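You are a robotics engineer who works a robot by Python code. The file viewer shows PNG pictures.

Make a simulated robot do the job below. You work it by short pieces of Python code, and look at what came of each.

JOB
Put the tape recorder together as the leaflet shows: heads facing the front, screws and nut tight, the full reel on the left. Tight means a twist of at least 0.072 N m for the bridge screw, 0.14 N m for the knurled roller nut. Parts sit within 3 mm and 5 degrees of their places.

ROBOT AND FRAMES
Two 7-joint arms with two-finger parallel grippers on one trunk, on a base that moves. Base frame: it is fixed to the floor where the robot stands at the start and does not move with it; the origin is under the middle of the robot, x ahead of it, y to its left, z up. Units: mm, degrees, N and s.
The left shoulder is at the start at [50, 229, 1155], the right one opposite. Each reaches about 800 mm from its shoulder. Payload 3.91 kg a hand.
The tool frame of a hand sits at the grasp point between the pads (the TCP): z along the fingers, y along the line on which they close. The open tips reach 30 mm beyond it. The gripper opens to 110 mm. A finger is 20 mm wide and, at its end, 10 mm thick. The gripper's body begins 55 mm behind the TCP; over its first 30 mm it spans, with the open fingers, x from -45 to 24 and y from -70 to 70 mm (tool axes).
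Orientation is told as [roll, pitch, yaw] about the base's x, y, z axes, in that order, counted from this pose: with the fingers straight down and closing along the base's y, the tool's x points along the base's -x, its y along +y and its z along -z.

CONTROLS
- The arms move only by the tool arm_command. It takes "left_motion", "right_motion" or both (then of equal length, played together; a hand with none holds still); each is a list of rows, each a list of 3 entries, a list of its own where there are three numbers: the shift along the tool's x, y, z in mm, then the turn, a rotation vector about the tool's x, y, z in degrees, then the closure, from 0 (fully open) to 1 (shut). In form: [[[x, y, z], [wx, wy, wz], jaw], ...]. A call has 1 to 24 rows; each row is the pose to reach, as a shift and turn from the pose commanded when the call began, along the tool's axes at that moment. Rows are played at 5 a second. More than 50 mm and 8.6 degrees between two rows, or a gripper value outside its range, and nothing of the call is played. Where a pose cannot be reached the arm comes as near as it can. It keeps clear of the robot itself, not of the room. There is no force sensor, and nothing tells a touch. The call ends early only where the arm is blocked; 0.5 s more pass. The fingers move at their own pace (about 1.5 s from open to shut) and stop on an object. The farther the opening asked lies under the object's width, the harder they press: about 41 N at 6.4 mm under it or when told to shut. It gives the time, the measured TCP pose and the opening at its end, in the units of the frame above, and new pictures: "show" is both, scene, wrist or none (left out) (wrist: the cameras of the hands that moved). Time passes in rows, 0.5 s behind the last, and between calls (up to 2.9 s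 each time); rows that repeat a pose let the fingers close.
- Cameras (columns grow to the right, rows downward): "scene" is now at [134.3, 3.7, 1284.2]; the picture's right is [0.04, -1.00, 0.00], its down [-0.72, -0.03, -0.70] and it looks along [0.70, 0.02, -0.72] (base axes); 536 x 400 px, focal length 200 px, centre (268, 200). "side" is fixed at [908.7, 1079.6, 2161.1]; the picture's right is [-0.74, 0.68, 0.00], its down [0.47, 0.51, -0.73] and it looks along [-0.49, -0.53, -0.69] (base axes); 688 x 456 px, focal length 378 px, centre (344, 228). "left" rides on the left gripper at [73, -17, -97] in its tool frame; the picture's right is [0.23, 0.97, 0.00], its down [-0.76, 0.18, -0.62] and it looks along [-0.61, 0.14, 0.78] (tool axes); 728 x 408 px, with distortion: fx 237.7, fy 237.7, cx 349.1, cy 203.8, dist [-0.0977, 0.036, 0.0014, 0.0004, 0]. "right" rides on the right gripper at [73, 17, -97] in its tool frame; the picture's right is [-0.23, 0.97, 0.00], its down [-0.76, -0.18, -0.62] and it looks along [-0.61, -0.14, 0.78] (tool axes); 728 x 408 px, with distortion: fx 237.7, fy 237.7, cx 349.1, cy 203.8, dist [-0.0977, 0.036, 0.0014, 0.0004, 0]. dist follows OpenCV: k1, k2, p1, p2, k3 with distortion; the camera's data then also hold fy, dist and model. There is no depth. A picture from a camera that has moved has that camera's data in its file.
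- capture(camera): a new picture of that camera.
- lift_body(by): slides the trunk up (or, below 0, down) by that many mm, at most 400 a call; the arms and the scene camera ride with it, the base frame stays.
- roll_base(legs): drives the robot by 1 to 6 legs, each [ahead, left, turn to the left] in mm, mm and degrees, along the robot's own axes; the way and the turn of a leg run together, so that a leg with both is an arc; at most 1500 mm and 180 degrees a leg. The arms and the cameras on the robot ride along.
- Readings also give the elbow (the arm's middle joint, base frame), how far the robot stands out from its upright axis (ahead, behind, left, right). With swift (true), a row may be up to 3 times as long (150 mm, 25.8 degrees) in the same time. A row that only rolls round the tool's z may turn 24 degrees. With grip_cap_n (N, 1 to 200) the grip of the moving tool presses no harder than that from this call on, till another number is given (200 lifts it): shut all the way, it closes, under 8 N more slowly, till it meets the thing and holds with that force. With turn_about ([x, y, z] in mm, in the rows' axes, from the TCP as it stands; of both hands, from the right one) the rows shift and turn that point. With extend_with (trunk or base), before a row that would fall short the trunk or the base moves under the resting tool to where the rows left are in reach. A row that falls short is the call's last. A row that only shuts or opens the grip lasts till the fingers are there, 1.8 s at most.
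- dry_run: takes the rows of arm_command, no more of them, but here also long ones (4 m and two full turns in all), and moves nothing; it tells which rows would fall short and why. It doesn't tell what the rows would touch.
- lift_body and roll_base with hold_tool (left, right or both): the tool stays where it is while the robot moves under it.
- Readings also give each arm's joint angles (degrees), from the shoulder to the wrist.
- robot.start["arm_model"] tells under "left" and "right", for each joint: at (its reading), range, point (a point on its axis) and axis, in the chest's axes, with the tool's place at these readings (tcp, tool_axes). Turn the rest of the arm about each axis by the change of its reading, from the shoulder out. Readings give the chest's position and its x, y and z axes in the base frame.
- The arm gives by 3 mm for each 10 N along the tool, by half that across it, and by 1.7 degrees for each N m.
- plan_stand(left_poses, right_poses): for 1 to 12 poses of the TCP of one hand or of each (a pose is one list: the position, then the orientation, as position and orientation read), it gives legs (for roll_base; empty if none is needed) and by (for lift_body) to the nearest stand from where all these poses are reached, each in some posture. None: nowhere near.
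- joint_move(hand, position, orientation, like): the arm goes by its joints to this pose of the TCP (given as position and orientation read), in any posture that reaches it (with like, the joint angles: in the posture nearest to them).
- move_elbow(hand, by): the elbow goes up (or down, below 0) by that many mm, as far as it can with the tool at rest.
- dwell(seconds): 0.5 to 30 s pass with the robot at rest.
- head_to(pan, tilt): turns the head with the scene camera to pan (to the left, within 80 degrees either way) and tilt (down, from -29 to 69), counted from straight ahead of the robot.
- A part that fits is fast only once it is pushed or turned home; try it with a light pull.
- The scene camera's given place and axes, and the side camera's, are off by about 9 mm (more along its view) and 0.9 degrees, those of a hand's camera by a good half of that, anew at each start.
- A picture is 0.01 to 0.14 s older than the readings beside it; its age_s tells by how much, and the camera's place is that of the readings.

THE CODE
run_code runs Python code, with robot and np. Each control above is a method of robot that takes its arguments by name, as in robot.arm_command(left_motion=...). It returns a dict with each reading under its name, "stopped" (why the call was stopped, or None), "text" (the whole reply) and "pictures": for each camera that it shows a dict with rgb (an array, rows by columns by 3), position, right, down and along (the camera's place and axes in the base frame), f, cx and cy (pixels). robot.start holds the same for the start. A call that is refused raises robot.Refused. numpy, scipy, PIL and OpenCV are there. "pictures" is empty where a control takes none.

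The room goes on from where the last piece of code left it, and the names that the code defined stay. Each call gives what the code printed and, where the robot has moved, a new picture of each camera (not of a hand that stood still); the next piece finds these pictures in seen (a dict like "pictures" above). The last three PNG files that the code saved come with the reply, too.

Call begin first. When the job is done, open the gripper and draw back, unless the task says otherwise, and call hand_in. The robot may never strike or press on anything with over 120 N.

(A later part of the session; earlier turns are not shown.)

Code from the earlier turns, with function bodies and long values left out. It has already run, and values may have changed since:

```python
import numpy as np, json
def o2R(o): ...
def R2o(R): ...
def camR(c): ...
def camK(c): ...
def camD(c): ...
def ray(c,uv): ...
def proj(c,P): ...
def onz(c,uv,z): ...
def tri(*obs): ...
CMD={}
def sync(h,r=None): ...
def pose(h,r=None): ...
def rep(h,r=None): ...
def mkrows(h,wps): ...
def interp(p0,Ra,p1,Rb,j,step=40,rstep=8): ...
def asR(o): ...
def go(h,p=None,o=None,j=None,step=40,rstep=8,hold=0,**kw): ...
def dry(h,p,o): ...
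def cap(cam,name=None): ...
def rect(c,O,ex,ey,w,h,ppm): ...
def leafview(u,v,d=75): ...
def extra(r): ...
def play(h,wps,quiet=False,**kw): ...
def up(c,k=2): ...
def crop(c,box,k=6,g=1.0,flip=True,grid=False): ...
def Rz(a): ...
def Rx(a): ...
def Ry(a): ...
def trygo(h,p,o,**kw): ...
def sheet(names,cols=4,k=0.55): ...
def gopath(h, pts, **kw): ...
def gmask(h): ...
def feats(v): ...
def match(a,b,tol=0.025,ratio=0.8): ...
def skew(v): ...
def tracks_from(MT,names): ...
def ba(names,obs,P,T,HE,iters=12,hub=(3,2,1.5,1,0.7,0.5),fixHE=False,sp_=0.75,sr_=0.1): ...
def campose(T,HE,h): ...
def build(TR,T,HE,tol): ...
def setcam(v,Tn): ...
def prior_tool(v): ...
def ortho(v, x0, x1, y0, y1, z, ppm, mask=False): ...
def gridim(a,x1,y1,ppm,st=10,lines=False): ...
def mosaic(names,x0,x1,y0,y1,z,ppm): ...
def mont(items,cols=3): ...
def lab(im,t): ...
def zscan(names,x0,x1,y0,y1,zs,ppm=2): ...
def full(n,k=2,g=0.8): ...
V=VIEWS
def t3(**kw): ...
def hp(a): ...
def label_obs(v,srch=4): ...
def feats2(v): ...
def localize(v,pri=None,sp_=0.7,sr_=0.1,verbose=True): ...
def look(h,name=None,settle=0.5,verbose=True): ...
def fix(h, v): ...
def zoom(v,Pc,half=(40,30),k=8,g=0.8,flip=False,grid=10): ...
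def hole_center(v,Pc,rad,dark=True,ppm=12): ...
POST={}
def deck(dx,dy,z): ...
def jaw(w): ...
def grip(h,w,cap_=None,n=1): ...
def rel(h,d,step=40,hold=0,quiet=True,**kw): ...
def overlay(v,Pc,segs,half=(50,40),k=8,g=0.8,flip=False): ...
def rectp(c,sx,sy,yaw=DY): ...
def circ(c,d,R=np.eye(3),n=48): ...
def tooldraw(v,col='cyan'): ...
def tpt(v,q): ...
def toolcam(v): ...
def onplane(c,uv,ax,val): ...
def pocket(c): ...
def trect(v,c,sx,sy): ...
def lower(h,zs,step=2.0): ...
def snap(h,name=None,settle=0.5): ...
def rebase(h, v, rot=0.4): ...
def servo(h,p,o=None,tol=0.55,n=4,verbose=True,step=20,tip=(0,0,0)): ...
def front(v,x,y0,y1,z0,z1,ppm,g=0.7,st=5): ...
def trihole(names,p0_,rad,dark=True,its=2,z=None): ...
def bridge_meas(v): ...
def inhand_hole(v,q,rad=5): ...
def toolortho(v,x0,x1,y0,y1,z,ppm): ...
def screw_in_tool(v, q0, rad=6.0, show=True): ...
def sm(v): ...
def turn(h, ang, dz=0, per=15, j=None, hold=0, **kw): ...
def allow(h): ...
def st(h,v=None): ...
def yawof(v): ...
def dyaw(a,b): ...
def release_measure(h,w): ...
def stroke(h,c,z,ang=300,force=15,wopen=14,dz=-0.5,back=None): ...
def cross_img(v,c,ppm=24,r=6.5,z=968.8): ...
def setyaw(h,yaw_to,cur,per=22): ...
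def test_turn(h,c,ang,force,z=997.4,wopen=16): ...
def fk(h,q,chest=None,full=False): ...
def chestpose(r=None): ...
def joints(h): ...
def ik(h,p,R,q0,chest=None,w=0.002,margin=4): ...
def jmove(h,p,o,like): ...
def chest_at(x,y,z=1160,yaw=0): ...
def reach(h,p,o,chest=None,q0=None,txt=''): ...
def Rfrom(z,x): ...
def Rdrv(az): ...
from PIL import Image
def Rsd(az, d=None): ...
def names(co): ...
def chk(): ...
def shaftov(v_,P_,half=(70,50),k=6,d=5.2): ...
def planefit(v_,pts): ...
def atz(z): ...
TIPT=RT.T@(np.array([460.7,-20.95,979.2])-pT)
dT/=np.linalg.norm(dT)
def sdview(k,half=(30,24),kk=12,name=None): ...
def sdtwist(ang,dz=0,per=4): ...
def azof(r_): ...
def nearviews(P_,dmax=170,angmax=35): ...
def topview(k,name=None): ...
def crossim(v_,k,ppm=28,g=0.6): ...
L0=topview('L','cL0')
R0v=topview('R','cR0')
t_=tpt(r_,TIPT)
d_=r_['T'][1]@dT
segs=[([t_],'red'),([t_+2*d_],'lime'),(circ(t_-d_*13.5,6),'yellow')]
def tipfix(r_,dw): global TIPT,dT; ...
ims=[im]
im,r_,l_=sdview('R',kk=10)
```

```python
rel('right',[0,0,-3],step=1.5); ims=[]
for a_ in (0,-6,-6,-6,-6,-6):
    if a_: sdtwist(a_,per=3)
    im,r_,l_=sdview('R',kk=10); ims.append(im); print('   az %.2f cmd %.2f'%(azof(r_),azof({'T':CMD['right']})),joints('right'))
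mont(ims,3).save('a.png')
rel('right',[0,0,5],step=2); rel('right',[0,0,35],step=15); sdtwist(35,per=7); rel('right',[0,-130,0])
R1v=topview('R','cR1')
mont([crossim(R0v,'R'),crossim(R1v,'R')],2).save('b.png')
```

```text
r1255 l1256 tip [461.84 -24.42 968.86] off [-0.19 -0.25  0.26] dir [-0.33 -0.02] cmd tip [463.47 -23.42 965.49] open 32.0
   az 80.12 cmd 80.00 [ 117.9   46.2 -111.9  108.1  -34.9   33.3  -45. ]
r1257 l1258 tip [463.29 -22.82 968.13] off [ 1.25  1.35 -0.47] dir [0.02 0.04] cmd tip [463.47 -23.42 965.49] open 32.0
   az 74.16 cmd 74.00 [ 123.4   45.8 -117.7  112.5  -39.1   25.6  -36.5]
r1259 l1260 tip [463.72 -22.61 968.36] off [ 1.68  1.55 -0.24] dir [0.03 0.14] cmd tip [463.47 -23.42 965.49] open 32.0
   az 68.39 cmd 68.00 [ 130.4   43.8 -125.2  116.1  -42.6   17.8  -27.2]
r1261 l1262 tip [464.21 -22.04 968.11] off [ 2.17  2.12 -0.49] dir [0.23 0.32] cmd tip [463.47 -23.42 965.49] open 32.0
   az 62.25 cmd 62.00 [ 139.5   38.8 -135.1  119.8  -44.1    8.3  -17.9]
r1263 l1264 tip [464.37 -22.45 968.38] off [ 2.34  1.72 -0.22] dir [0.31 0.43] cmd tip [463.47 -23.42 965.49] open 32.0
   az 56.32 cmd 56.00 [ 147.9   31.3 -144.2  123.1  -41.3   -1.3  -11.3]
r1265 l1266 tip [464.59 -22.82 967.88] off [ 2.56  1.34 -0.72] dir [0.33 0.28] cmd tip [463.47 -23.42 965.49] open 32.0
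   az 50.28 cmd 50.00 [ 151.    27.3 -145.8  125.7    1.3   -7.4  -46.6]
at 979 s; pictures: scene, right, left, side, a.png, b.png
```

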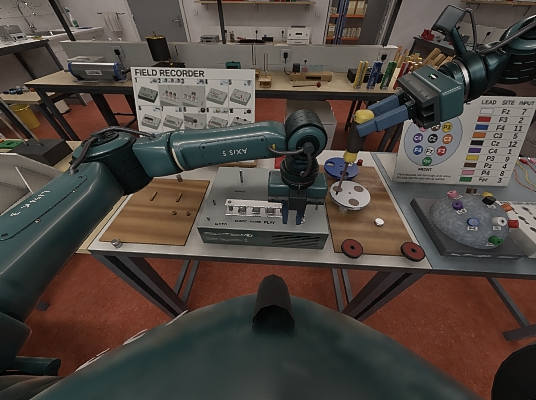

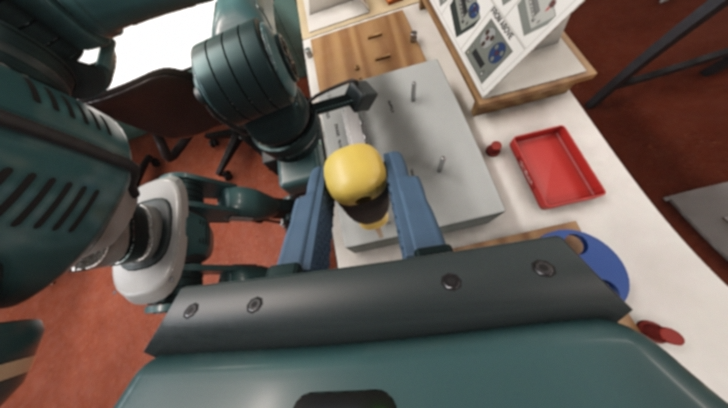

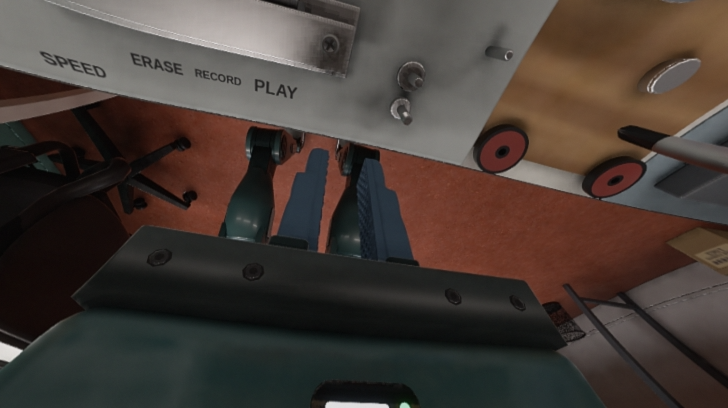

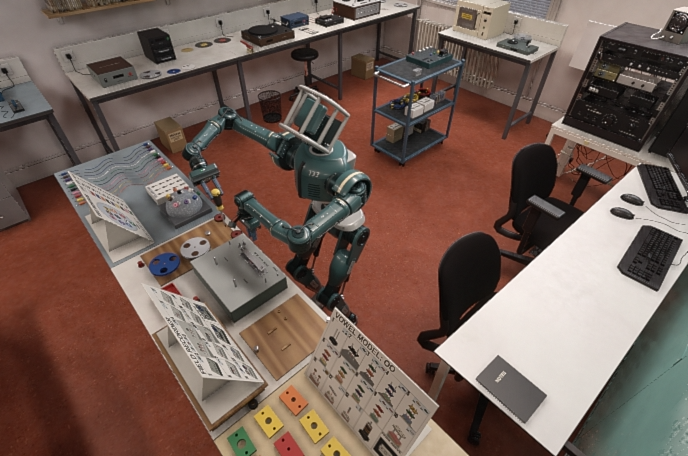

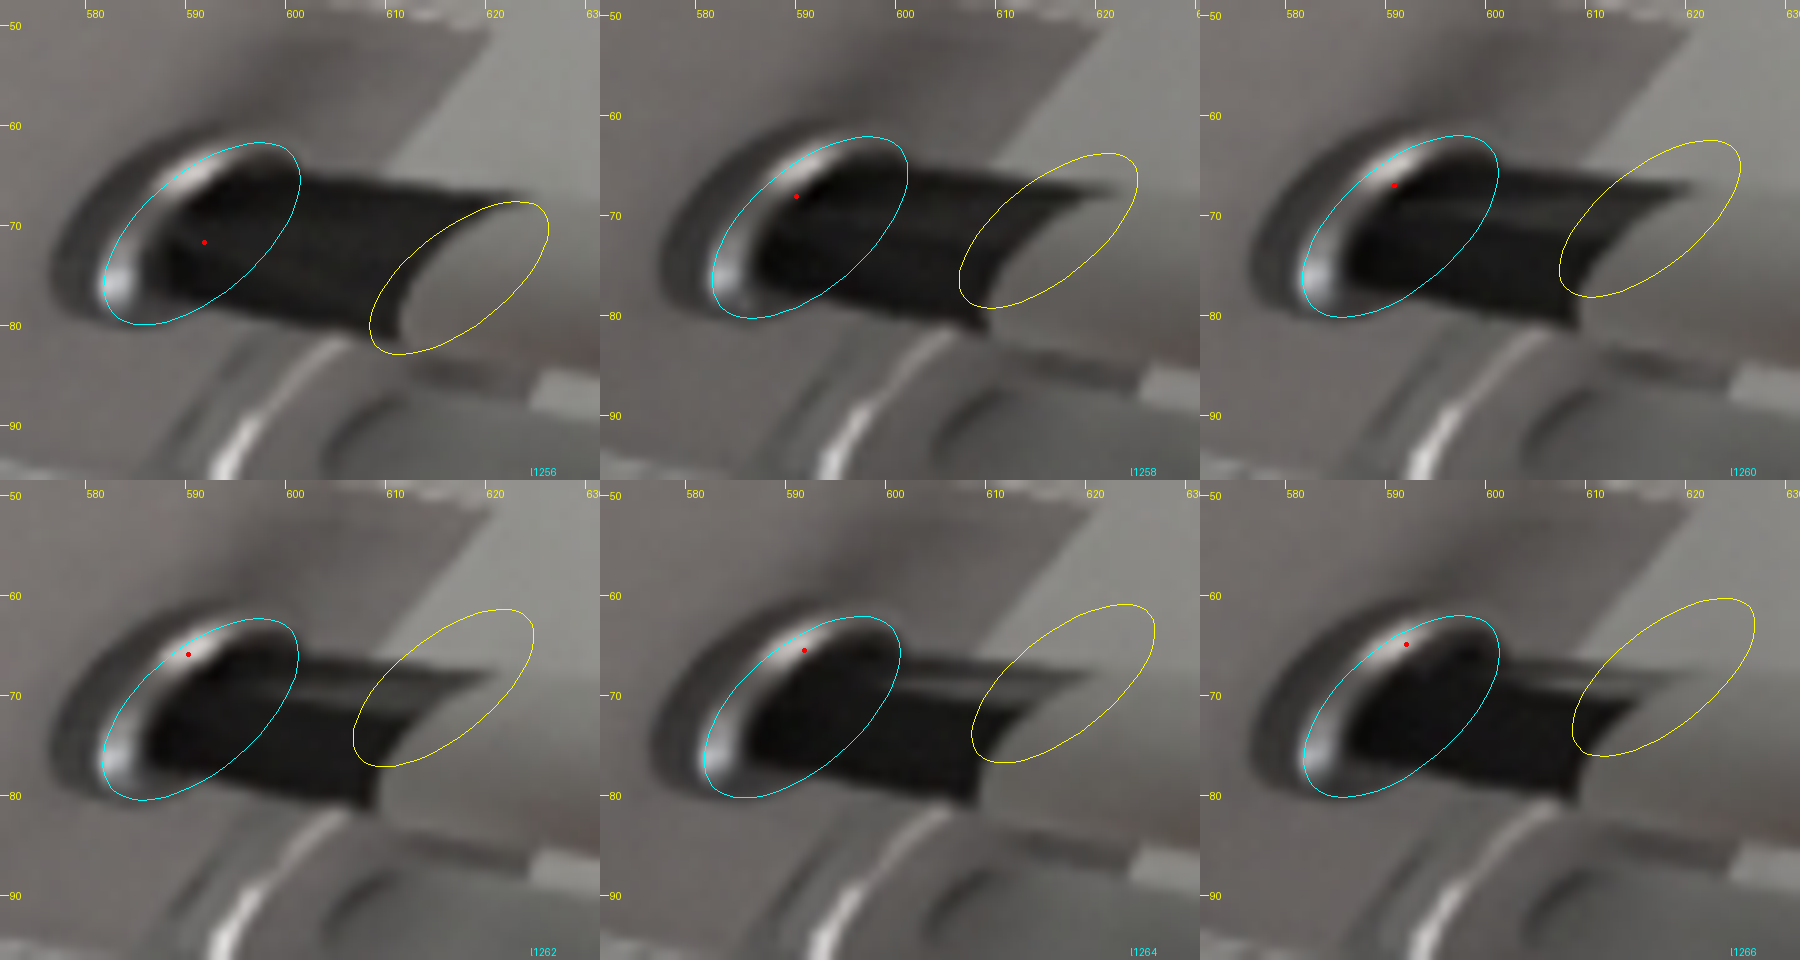

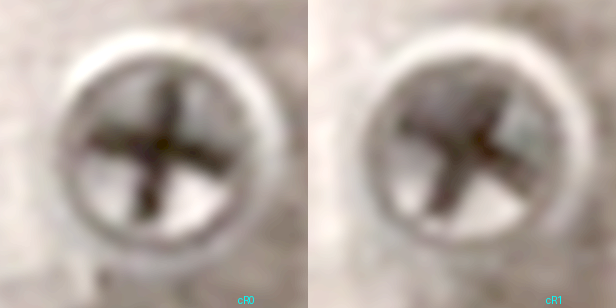

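```python
tipfix(V['r1263'],[-2.2,-1.7,0])
go('left',[389,95,1005],[0,0,175],quiet=True)
go('right',np.array([POST['R'][0],POST['R'][1],1000])-Rsd(60)@TIPT,Rsd(60),quiet=True,rstep=5)
v=servo('right',[POST['R'][0],POST['R'][1],971.5],Rsd(60),tol=0.6,n=4,tip=TIPT,step=10)
im,r_,l_=sdview('R',kk=10); ims=[im]
rel('right',[0,0,-3],step=1.5); im,r_,l_=sdview('R',kk=10); ims.append(im)
mont(ims,2).save('a.png'); print(joints('right'))
```

```text
r1267 err [ 0.02 -1.19  0.74] rerr [-0.22  0.31  0.06] sd [0.51 0.35 0.48] open 31.9
 r1268 err [-0.38  0.05 -0.16] rerr [-0.23  0.23 -0.  ] sd [0.48 0.34 0.45] open 31.9
r1269 l1270 tip [461.59 -24.12 971.39] off [-0.45  0.04  2.79] dir [-0.25 -0.21] cmd tip [462.4  -23.36 971.43] open 31.9
r1271 l1272 tip [462.05 -24.09 971.12] off [0.02 0.07 2.52] dir [ 0.09 -0.07] cmd tip [462.4  -23.36 968.43] open 31.9
[ 144.    35.8 -139.8  121.4  -31.6    3.9  -26.7]
at 987 s; pictures: scene, right, left, side, a.png
```

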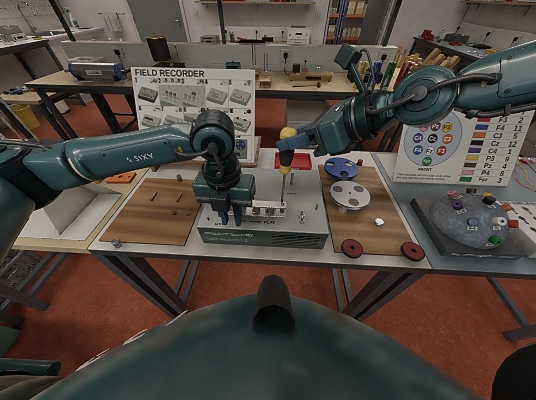

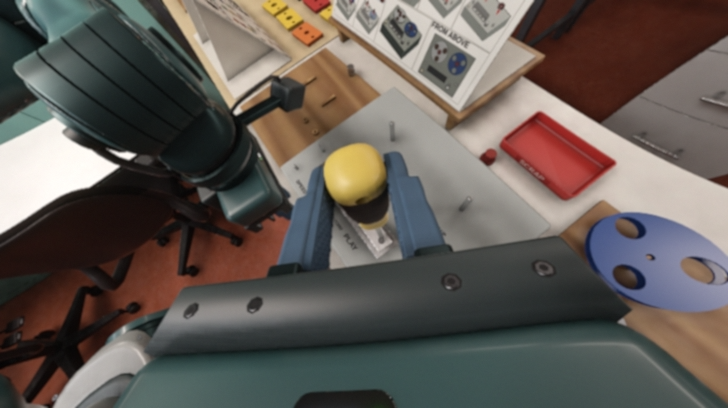

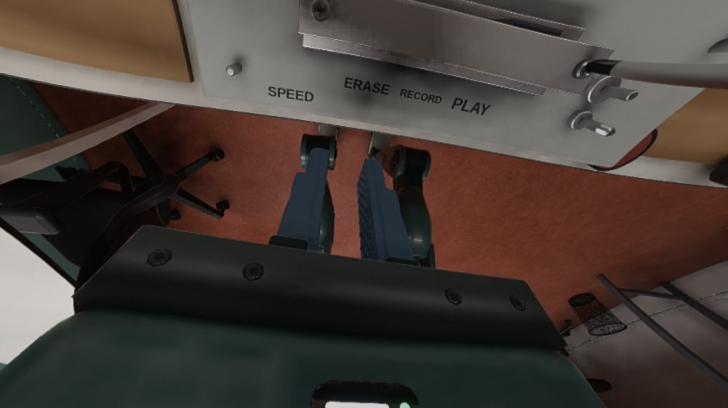

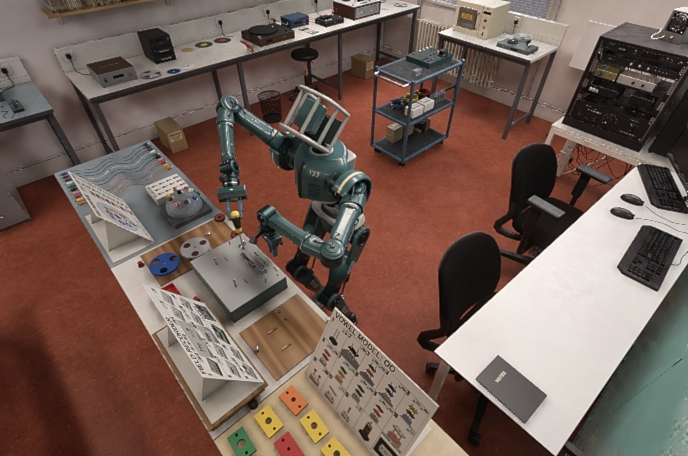

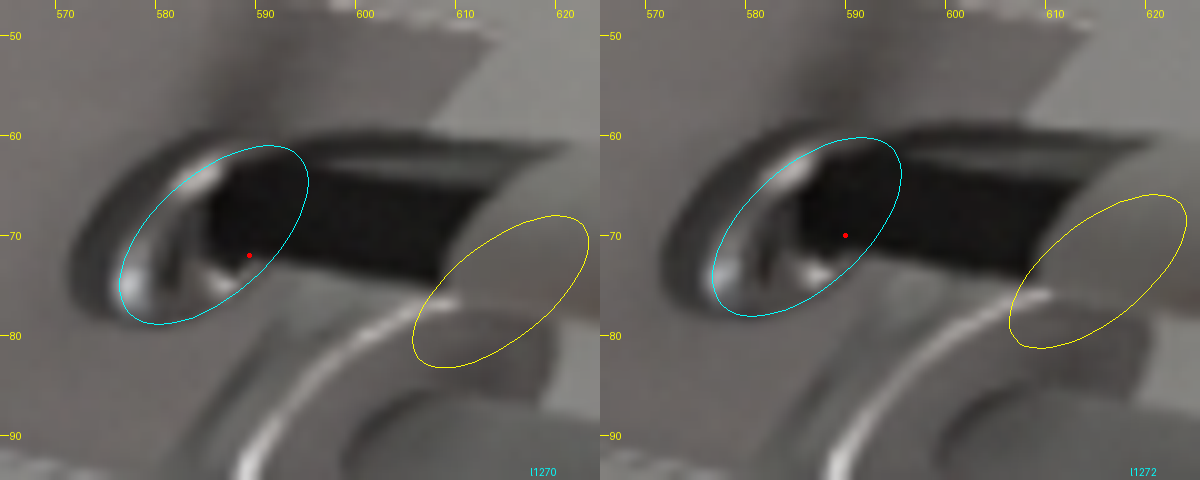

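```python
rel('right',[0,0,7],step=3)
tipfix(V['r1263'],[2.2,1.7,0])
v=servo('right',[POST['R'][0],POST['R'][1],973.5],Rsd(60),tol=0.6,n=4,tip=TIPT,step=10)
im,r_,l_=sdview('R',kk=10); ims=[im]
go('left',[345,85,1010],[0,0,205],quiet=True)
im,r_,l_=sdview('R',kk=10); ims.append(im)
mont(ims,2).save('a.png'); print(joints('right'))
```

```text
r1273 err [-0.95 -0.34 -1.3 ] rerr [-0.18  0.18  0.19] sd [0.48 0.36 0.45] open 31.9
 r1274 err [ 0.16 -1.48 -0.46] rerr [-0.16  0.23  0.22] sd [0.5  0.36 0.46] open 31.9
 r1275 err [ 0.67  0.42 -0.17] rerr [-0.15  0.17  0.23] sd [0.49 0.36 0.46] open 31.9
 r1276 err [-0.73  0.33 -0.36] rerr [-0.17  0.17  0.21] sd [0.5  0.36 0.47] open 31.9
r1277 l1278 tip [461.27 -23.85 973.23] off [-0.77  0.31  4.63] dir [-0.16 -0.18] cmd tip [461.92 -23.32 973.21] open 31.9
r1279 l1280 tip [461.15 -23.92 973.37] off [-0.88  0.25  4.77] dir [-0.16 -0.18] cmd tip [461.92 -23.32 973.21] open 32.2
[ 144.6   35.3 -139.6  120.8  -31.1    5.6  -26.1]
at 995 s; pictures: scene, left, side, a.png
```

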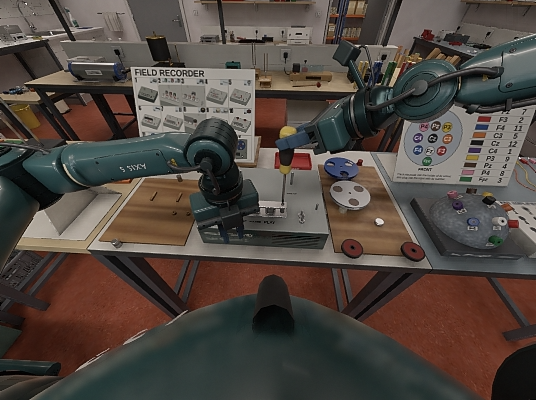

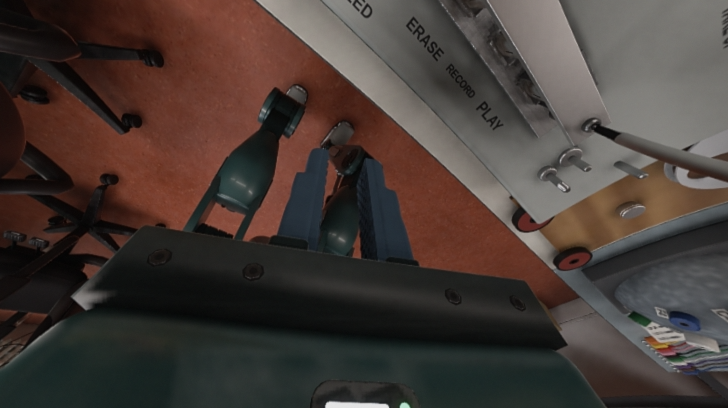

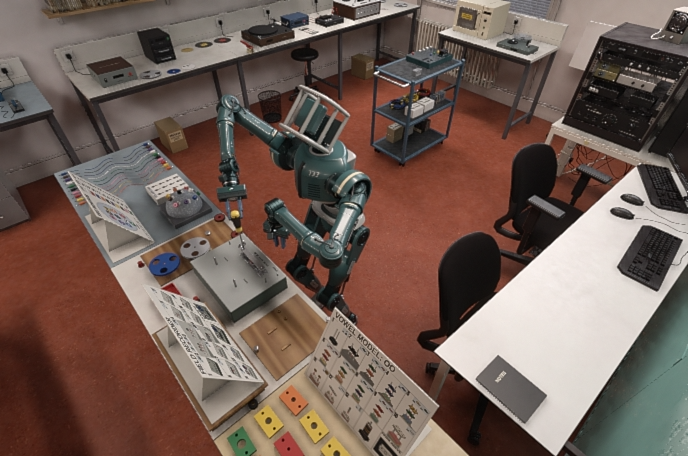

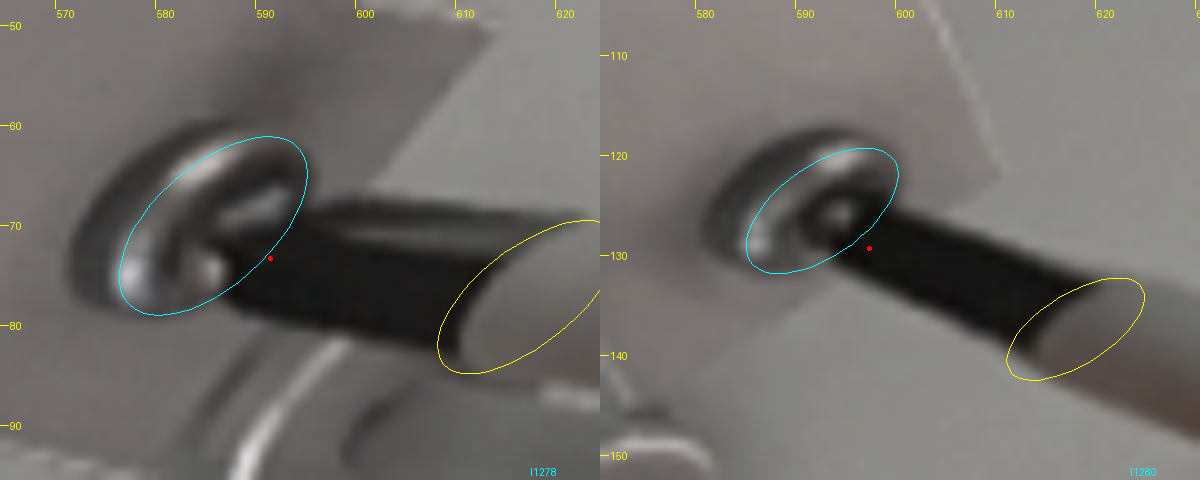

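```python
go('left',[389,110,1005],[0,0,175],quiet=True)
rel('right',[0.5,0,-4],step=2); rel('right',[0,0,-4],step=1.5); ims=[]
for a_ in (0,-7,-7,-7,-7):
    if a_: sdtwist(a_,per=3.5)
    im,r_,l_=sdview('R',kk=10); ims.append(im); print('   az %.2f cmd %.2f'%(azof(r_),azof({'T':CMD['right']})),joints('right'))
mont(ims,3).save('a.png')
sdtwist(3); rel('right',[0,0,5],step=2); rel('right',[0,0,35],step=15); sdtwist(50,per=6); rel('right',[0,-130,0])
R2v=topview('R','cR2')
mont([crossim(R0v,'R'),crossim(R1v,'R'),crossim(R2v,'R')],3).save('b.png')
```

```text
r1281 l1282 tip [461.78 -24.28 968.53] off [-0.25 -0.12 -0.07] dir [ 0.01 -0.1 ] cmd tip [462.42 -23.32 965.21] open 31.9
   az 60.12 cmd 60.00 [ 143.9   35.4 -139.9  121.1  -31.5    4.6  -26.5]
r1283 l1284 tip [463.12 -23.   968.2 ] off [ 1.09  1.16 -0.4 ] dir [ 0.54 -0.01] cmd tip [462.42 -23.32 965.21] open 31.9
   az 52.74 cmd 53.00 [ 150.7   27.9 -146.2  124.8  -16.5   -5.   -31.5]
r1285 l1286 tip [463.65 -23.14 968.03] off [ 1.62  1.03 -0.57] dir [ 0.67 -0.  ] cmd tip [462.42 -23.32 965.21] open 31.9
   az 46.20 cmd 46.00 [ 153.1   24.3 -146.3  127.5    7.2  -11.7  -47.6]
r1287 l1288 tip [463.57 -23.33 968.16] off [ 1.53  0.83 -0.44] dir [0.54 0.13] cmd tip [462.42 -23.32 965.21] open 31.9
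   az 39.29 cmd 39.00 [ 155.8   19.3 -146.7  129.4   14.8  -17.9  -45.5]
r1289 l1290 tip [463.69 -23.53 967.99] off [ 1.65  0.63 -0.61] dir [ 0.57 -0.09] cmd tip [462.42 -23.32 965.21] open 31.9
   az 32.05 cmd 32.00 [ 157.6   14.6 -145.1  130.6   26.2  -24.   -46.9]
at 1014 s; pictures: scene, right, left, side, a.png, b.png
```

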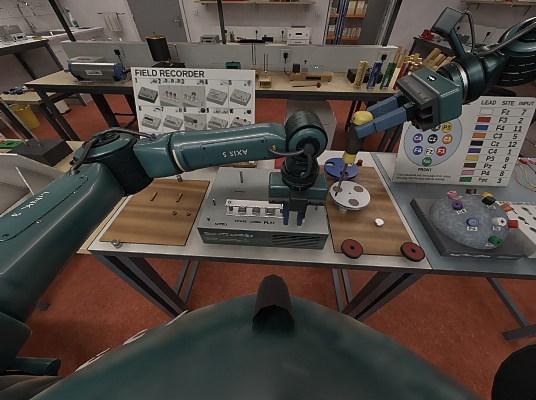

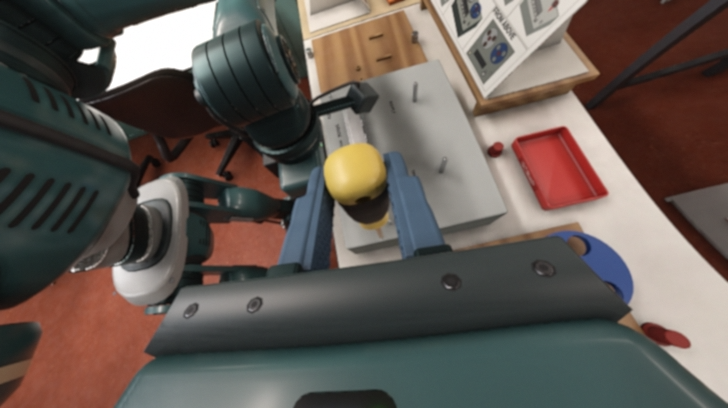

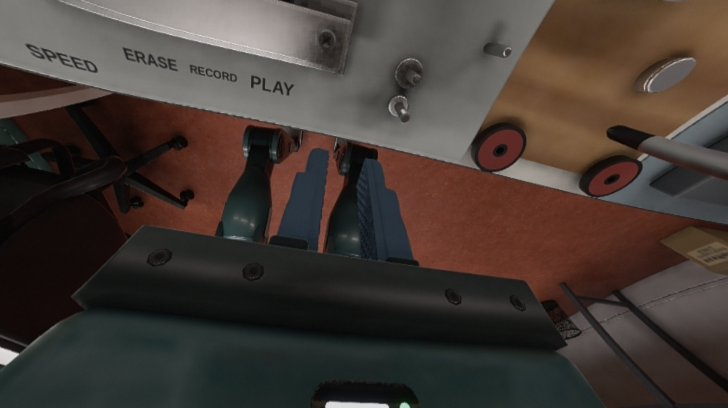

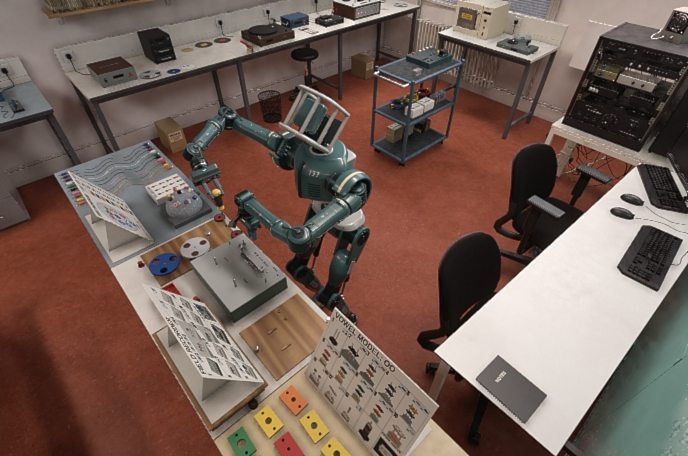

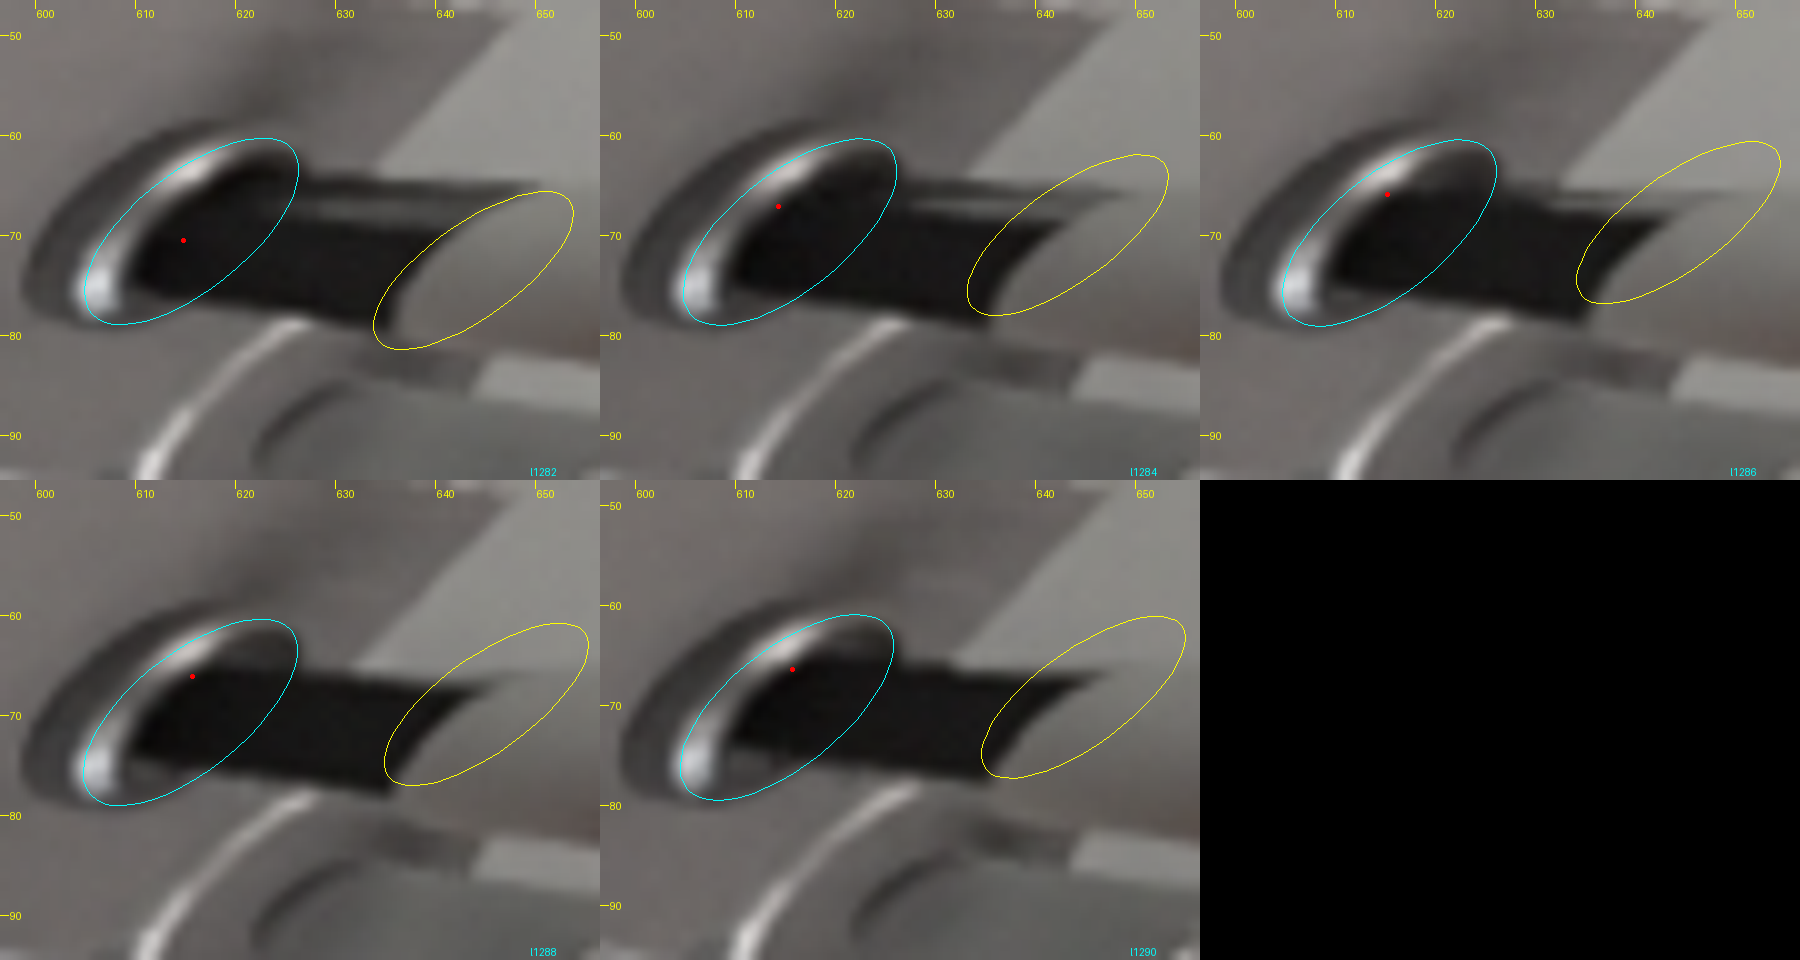

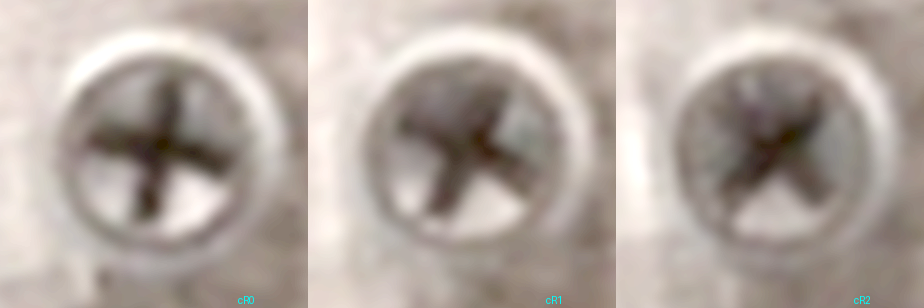

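```python
go('left',[389,235,1020],[0,0,175],quiet=True); go('left',[389,235,1005],[0,0,175],quiet=True)
go('right',np.array([POST['L'][0],POST['L'][1],1003])-Rsd(97)@TIPT,Rsd(97),quiet=True,rstep=5)
v=servo('right',[POST['L'][0],POST['L'][1],973.5],Rsd(97),tol=0.6,n=4,tip=TIPT,step=10)
im,r_,l_=sdview('L',kk=10); ims=[im]
go('left',[340,190,1008],[0,0,212],quiet=True)
im,r_,l_=sdview('L',kk=10); ims.append(im)
mont(ims,2).save('a.png'); print(joints('right'))
```

```text
r1291 err [-1.24  1.37 -1.65] rerr [ 0.18  0.22 -0.17] sd [0.38 0.31 0.41] open 32.1
 r1292 err [-0.62  0.64  1.25] rerr [ 0.15  0.31 -0.16] sd [0.38 0.3  0.4 ] open 32.1
 r1293 err [ 0.51 -0.31  0.07] rerr [ 0.16  0.34 -0.17] sd [0.37 0.3  0.39] open 32.1
r1294 l1295 tip [464.94 115.29 973.74] off [ 0.42 -0.21  5.14] dir [-0.36  0.16] cmd tip [466.1  114.67 973.51] open 32.1
r1296 l1297 tip [464.9  115.21 973.74] off [ 0.38 -0.3   5.14] dir [-0.34  0.15] cmd tip [466.1  114.67 973.51] open 32.1
[ 116.4   18.5 -112.6   85.8  -11.2   40.5  -66.5]
at 1026 s; pictures: scene, right, left, side, a.png
```

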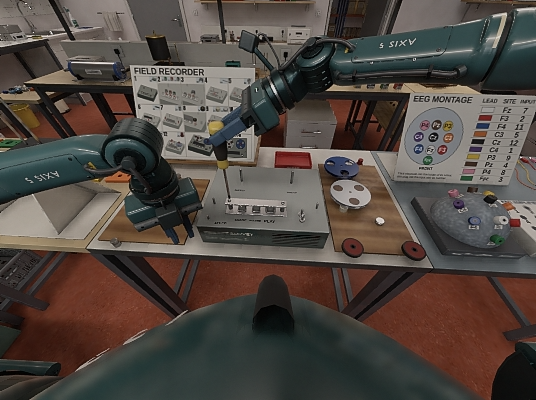

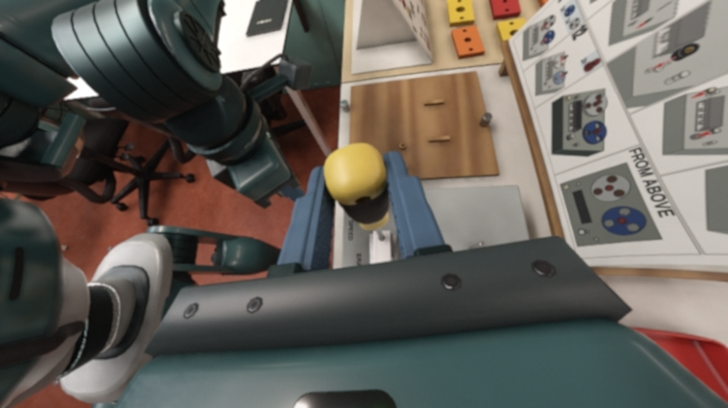

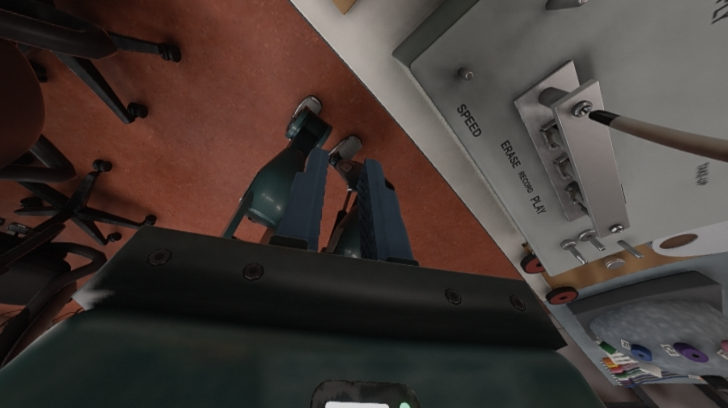

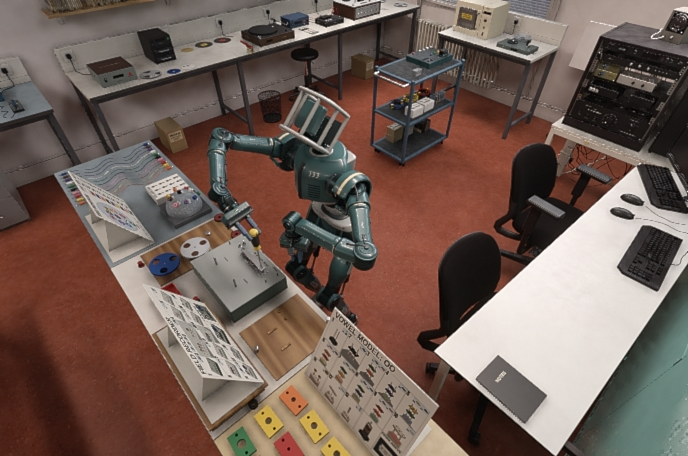

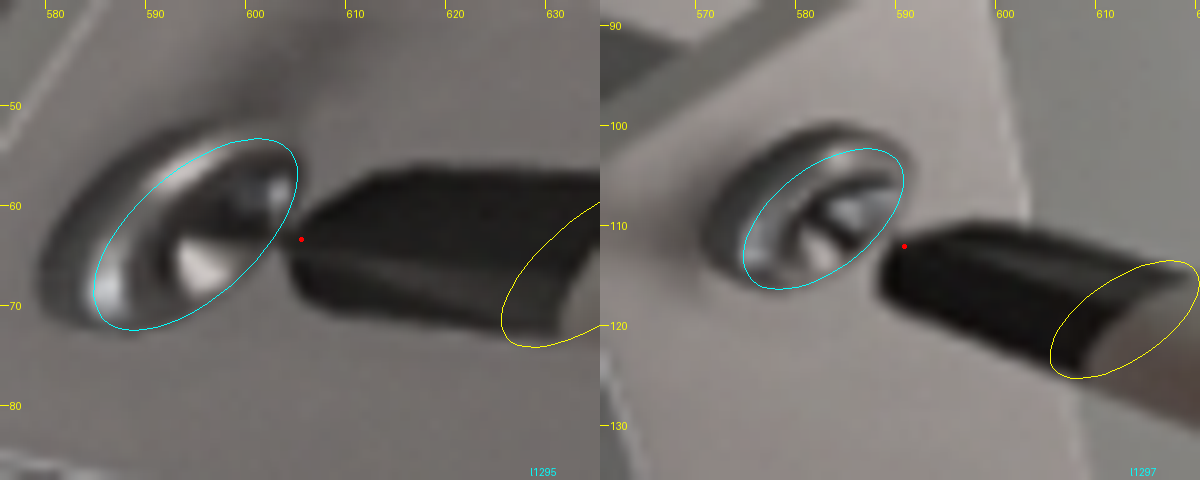

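```python
go('left',[389,245,1005],[0,0,175],quiet=True)
rel('right',[0,1,-4],step=2); rel('right',[0,0,-4],step=1.5); ims=[]
for a_ in (0,-9,-9,-9,-9,-9):
    if a_: sdtwist(a_,per=3)
    im,r_,l_=sdview('L',kk=10); ims.append(im); print('   az %.2f cmd %.2f'%(azof(r_),azof({'T':CMD['right']})),joints('right'))
mont(ims,3).save('a.png')
sdtwist(3); rel('right',[0,0,5],step=2); rel('right',[0,0,35],step=15); sdtwist(30,per=6); rel('right',[0,-200,0])
go('left',[389,95,1005],[0,0,175],quiet=True); L1=look('left','cL1',verbose=False); L2=topview('L','cL2')
mont([crossim(V['t4'],'L'),crossim(L1,'L'),crossim(L2,'L')],3).save('b.png')
```

```text
r1298 l1299 tip [464.42 116.15 967.87] off [-0.1   0.65 -0.73] dir [-0.32  0.29] cmd tip [466.1  115.67 965.51] open 32.0
   az 96.98 cmd 97.00 [ 115.6   18.6 -112.6   86.   -11.5   39.9  -67. ]
r1300 l1301 tip [464.95 116.53 967.55] off [ 0.43  1.02 -1.05] dir [-0.39  0.28] cmd tip [466.1  115.67 965.51] open 32.1
   az 88.53 cmd 88.00 [ 120.1   19.5 -116.3   93.   -12.    28.8  -59.8]
r1302 l1303 tip [465.07 116.58 967.72] off [ 0.55  1.07 -0.88] dir [-0.42  0.13] cmd tip [466.1  115.67 965.51] open 32.1
   az 79.45 cmd 79.00 [ 126.5   18.3 -121.6   99.4  -11.3   17.2  -51.6]
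r1304 l1305 tip [464.8  116.66 968.03] off [ 0.28  1.15 -0.57] dir [-0.25  0.12] cmd tip [466.1  115.67 965.51] open 32.1
   az 70.46 cmd 70.00 [ 133.6   15.  -127.3  104.8   -8.5    6.5  -44.3]
r1306 l1307 tip [465.28 116.51 967.73] off [ 0.76  1.01 -0.87] dir [-0.05  0.39] cmd tip [466.1  115.67 965.51] open 32.1
   az 61.32 cmd 61.00 [ 140.9    9.5 -132.5  109.2   -3.    -3.4  -37.5]
r1308 l1309 tip [465.55 116.36 967.44] off [ 1.03  0.85 -1.16] dir [0.04 0.25] cmd tip [466.1  115.67 965.51] open 32.1
   az 52.31 cmd 52.00 [ 148.1    2.1 -136.2  111.9    4.9  -10.4  -31.5]
at 1048 s; pictures: scene, right, left, side, a.png, b.png
```

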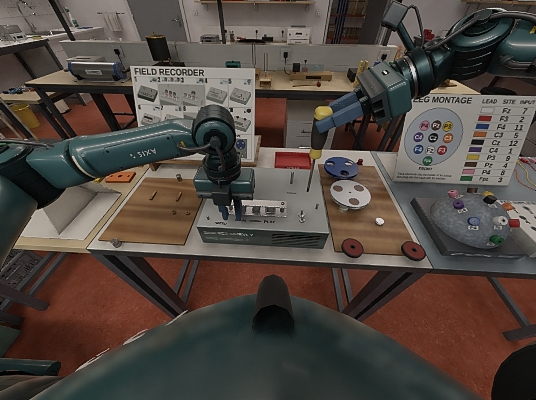

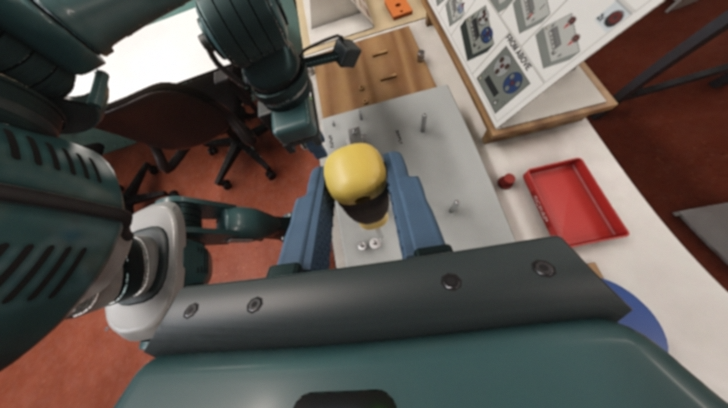

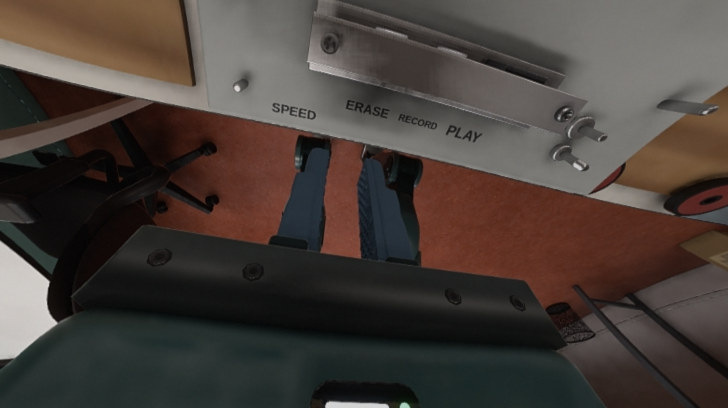

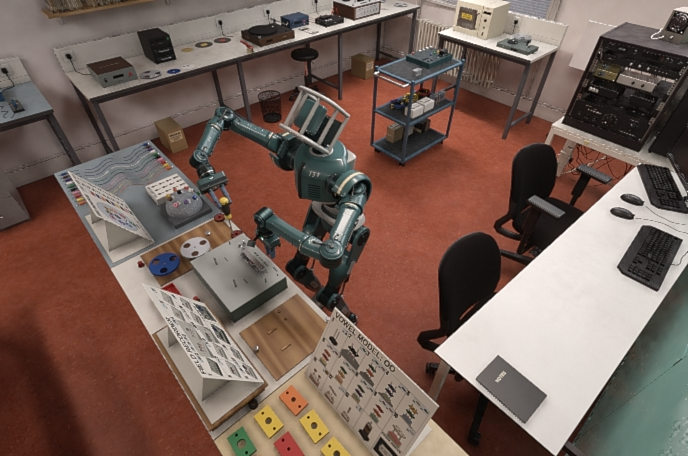

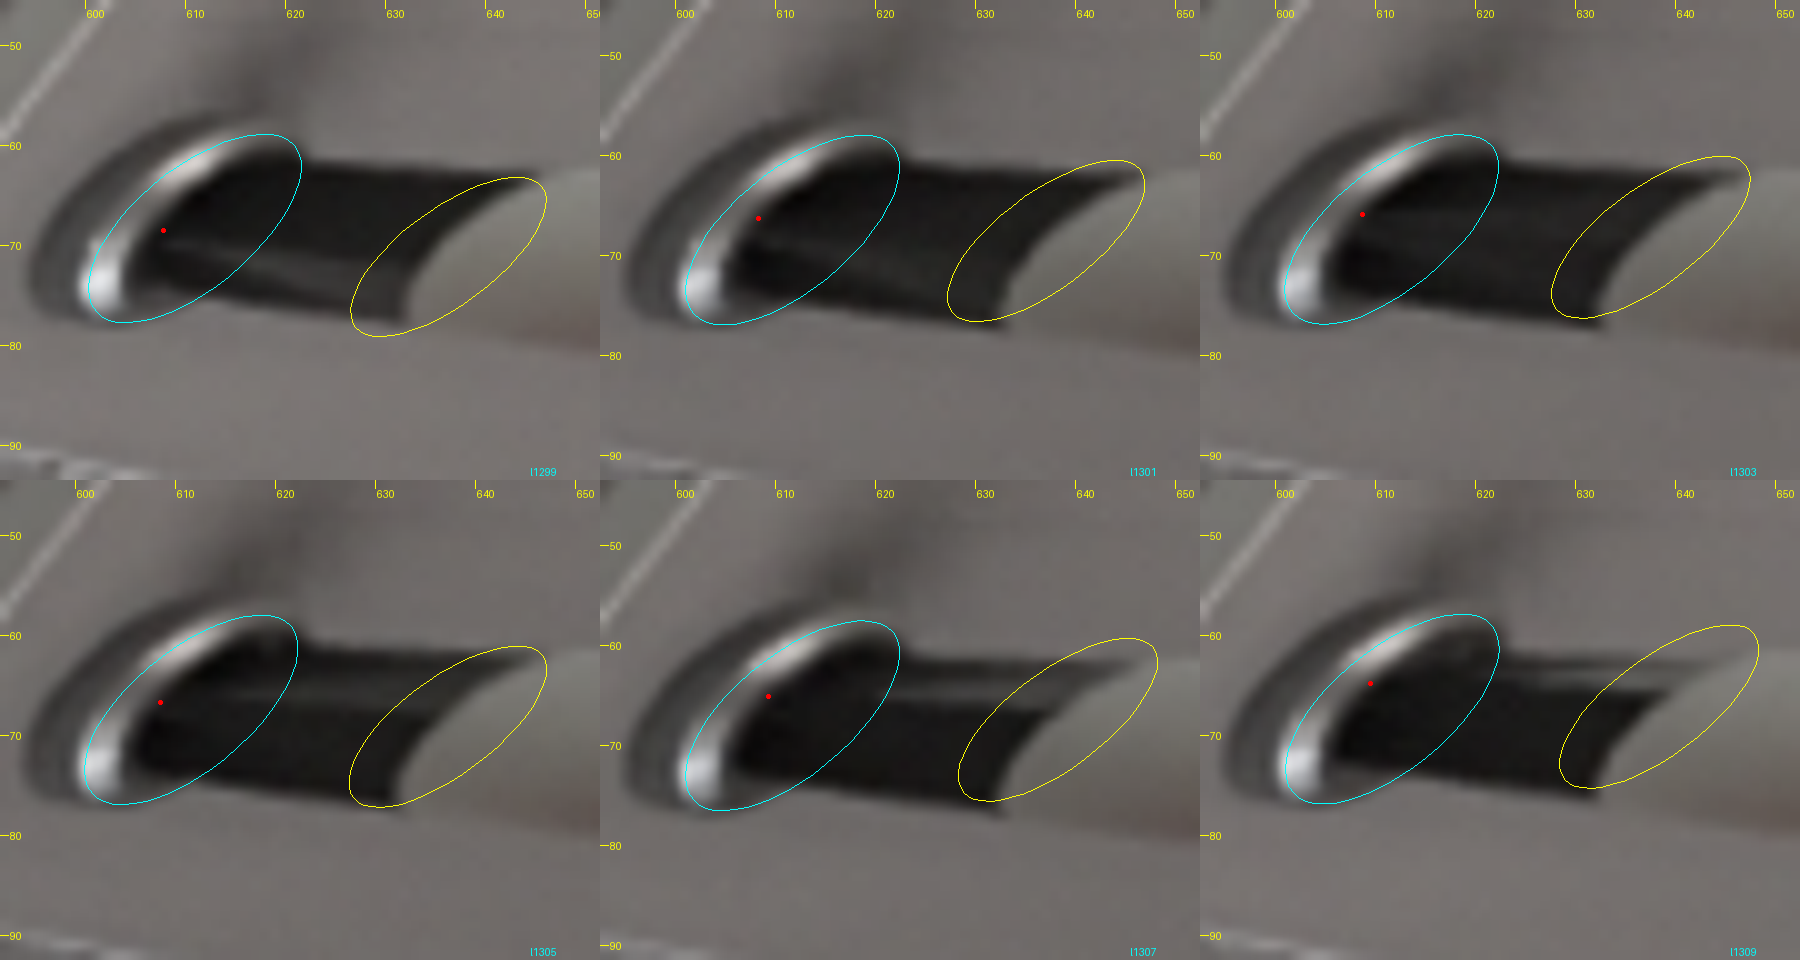

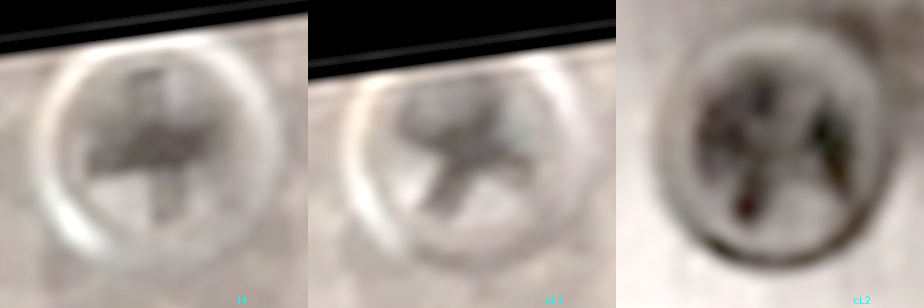

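```python
rel('right',[0,-170,0])
res_={}
for k in 'LR':
    c_xy=POST[k][:2]
    go('left',[c_xy[0],c_xy[1],1012],[0,0,179],j=jaw(18),quiet=True)
    a,d=test_turn('left',c_xy,50,200,wopen=18)
    rel('left',[0,0,12])
    if k=='L': go('left',[391,95,1005],[0,0,175],quiet=True); res_[k]=look('left',verbose=False)
    else: res_[k]=topview('R')
    print(k,a['T'][0],d['T'][0])
mont([crossim(L1,'L'),crossim(res_['L'],'L'),crossim(R2v,'R'),crossim(res_['R'],'R')],4).save('b.png')
```

```text
release: z 997.28->998.19 xy [464.4  116.27]->[463.5 115.2] spring-back [ 0.02 -0.05 -0.49] => twist -0.290 Nm
L [464.32 115.1  997.48] [463.54 114.92 998.4 ]
  release: z 997.59->997.98 xy [462.69 -24.57]->[462.74 -24.77] spring-back [-0.04 -0.02 -0.01] => twist -0.006 Nm
R [462.03 -24.06 997.39] [462.44 -23.73 998.51]
at 1077 s; pictures: scene, right, left, side, b.png
```

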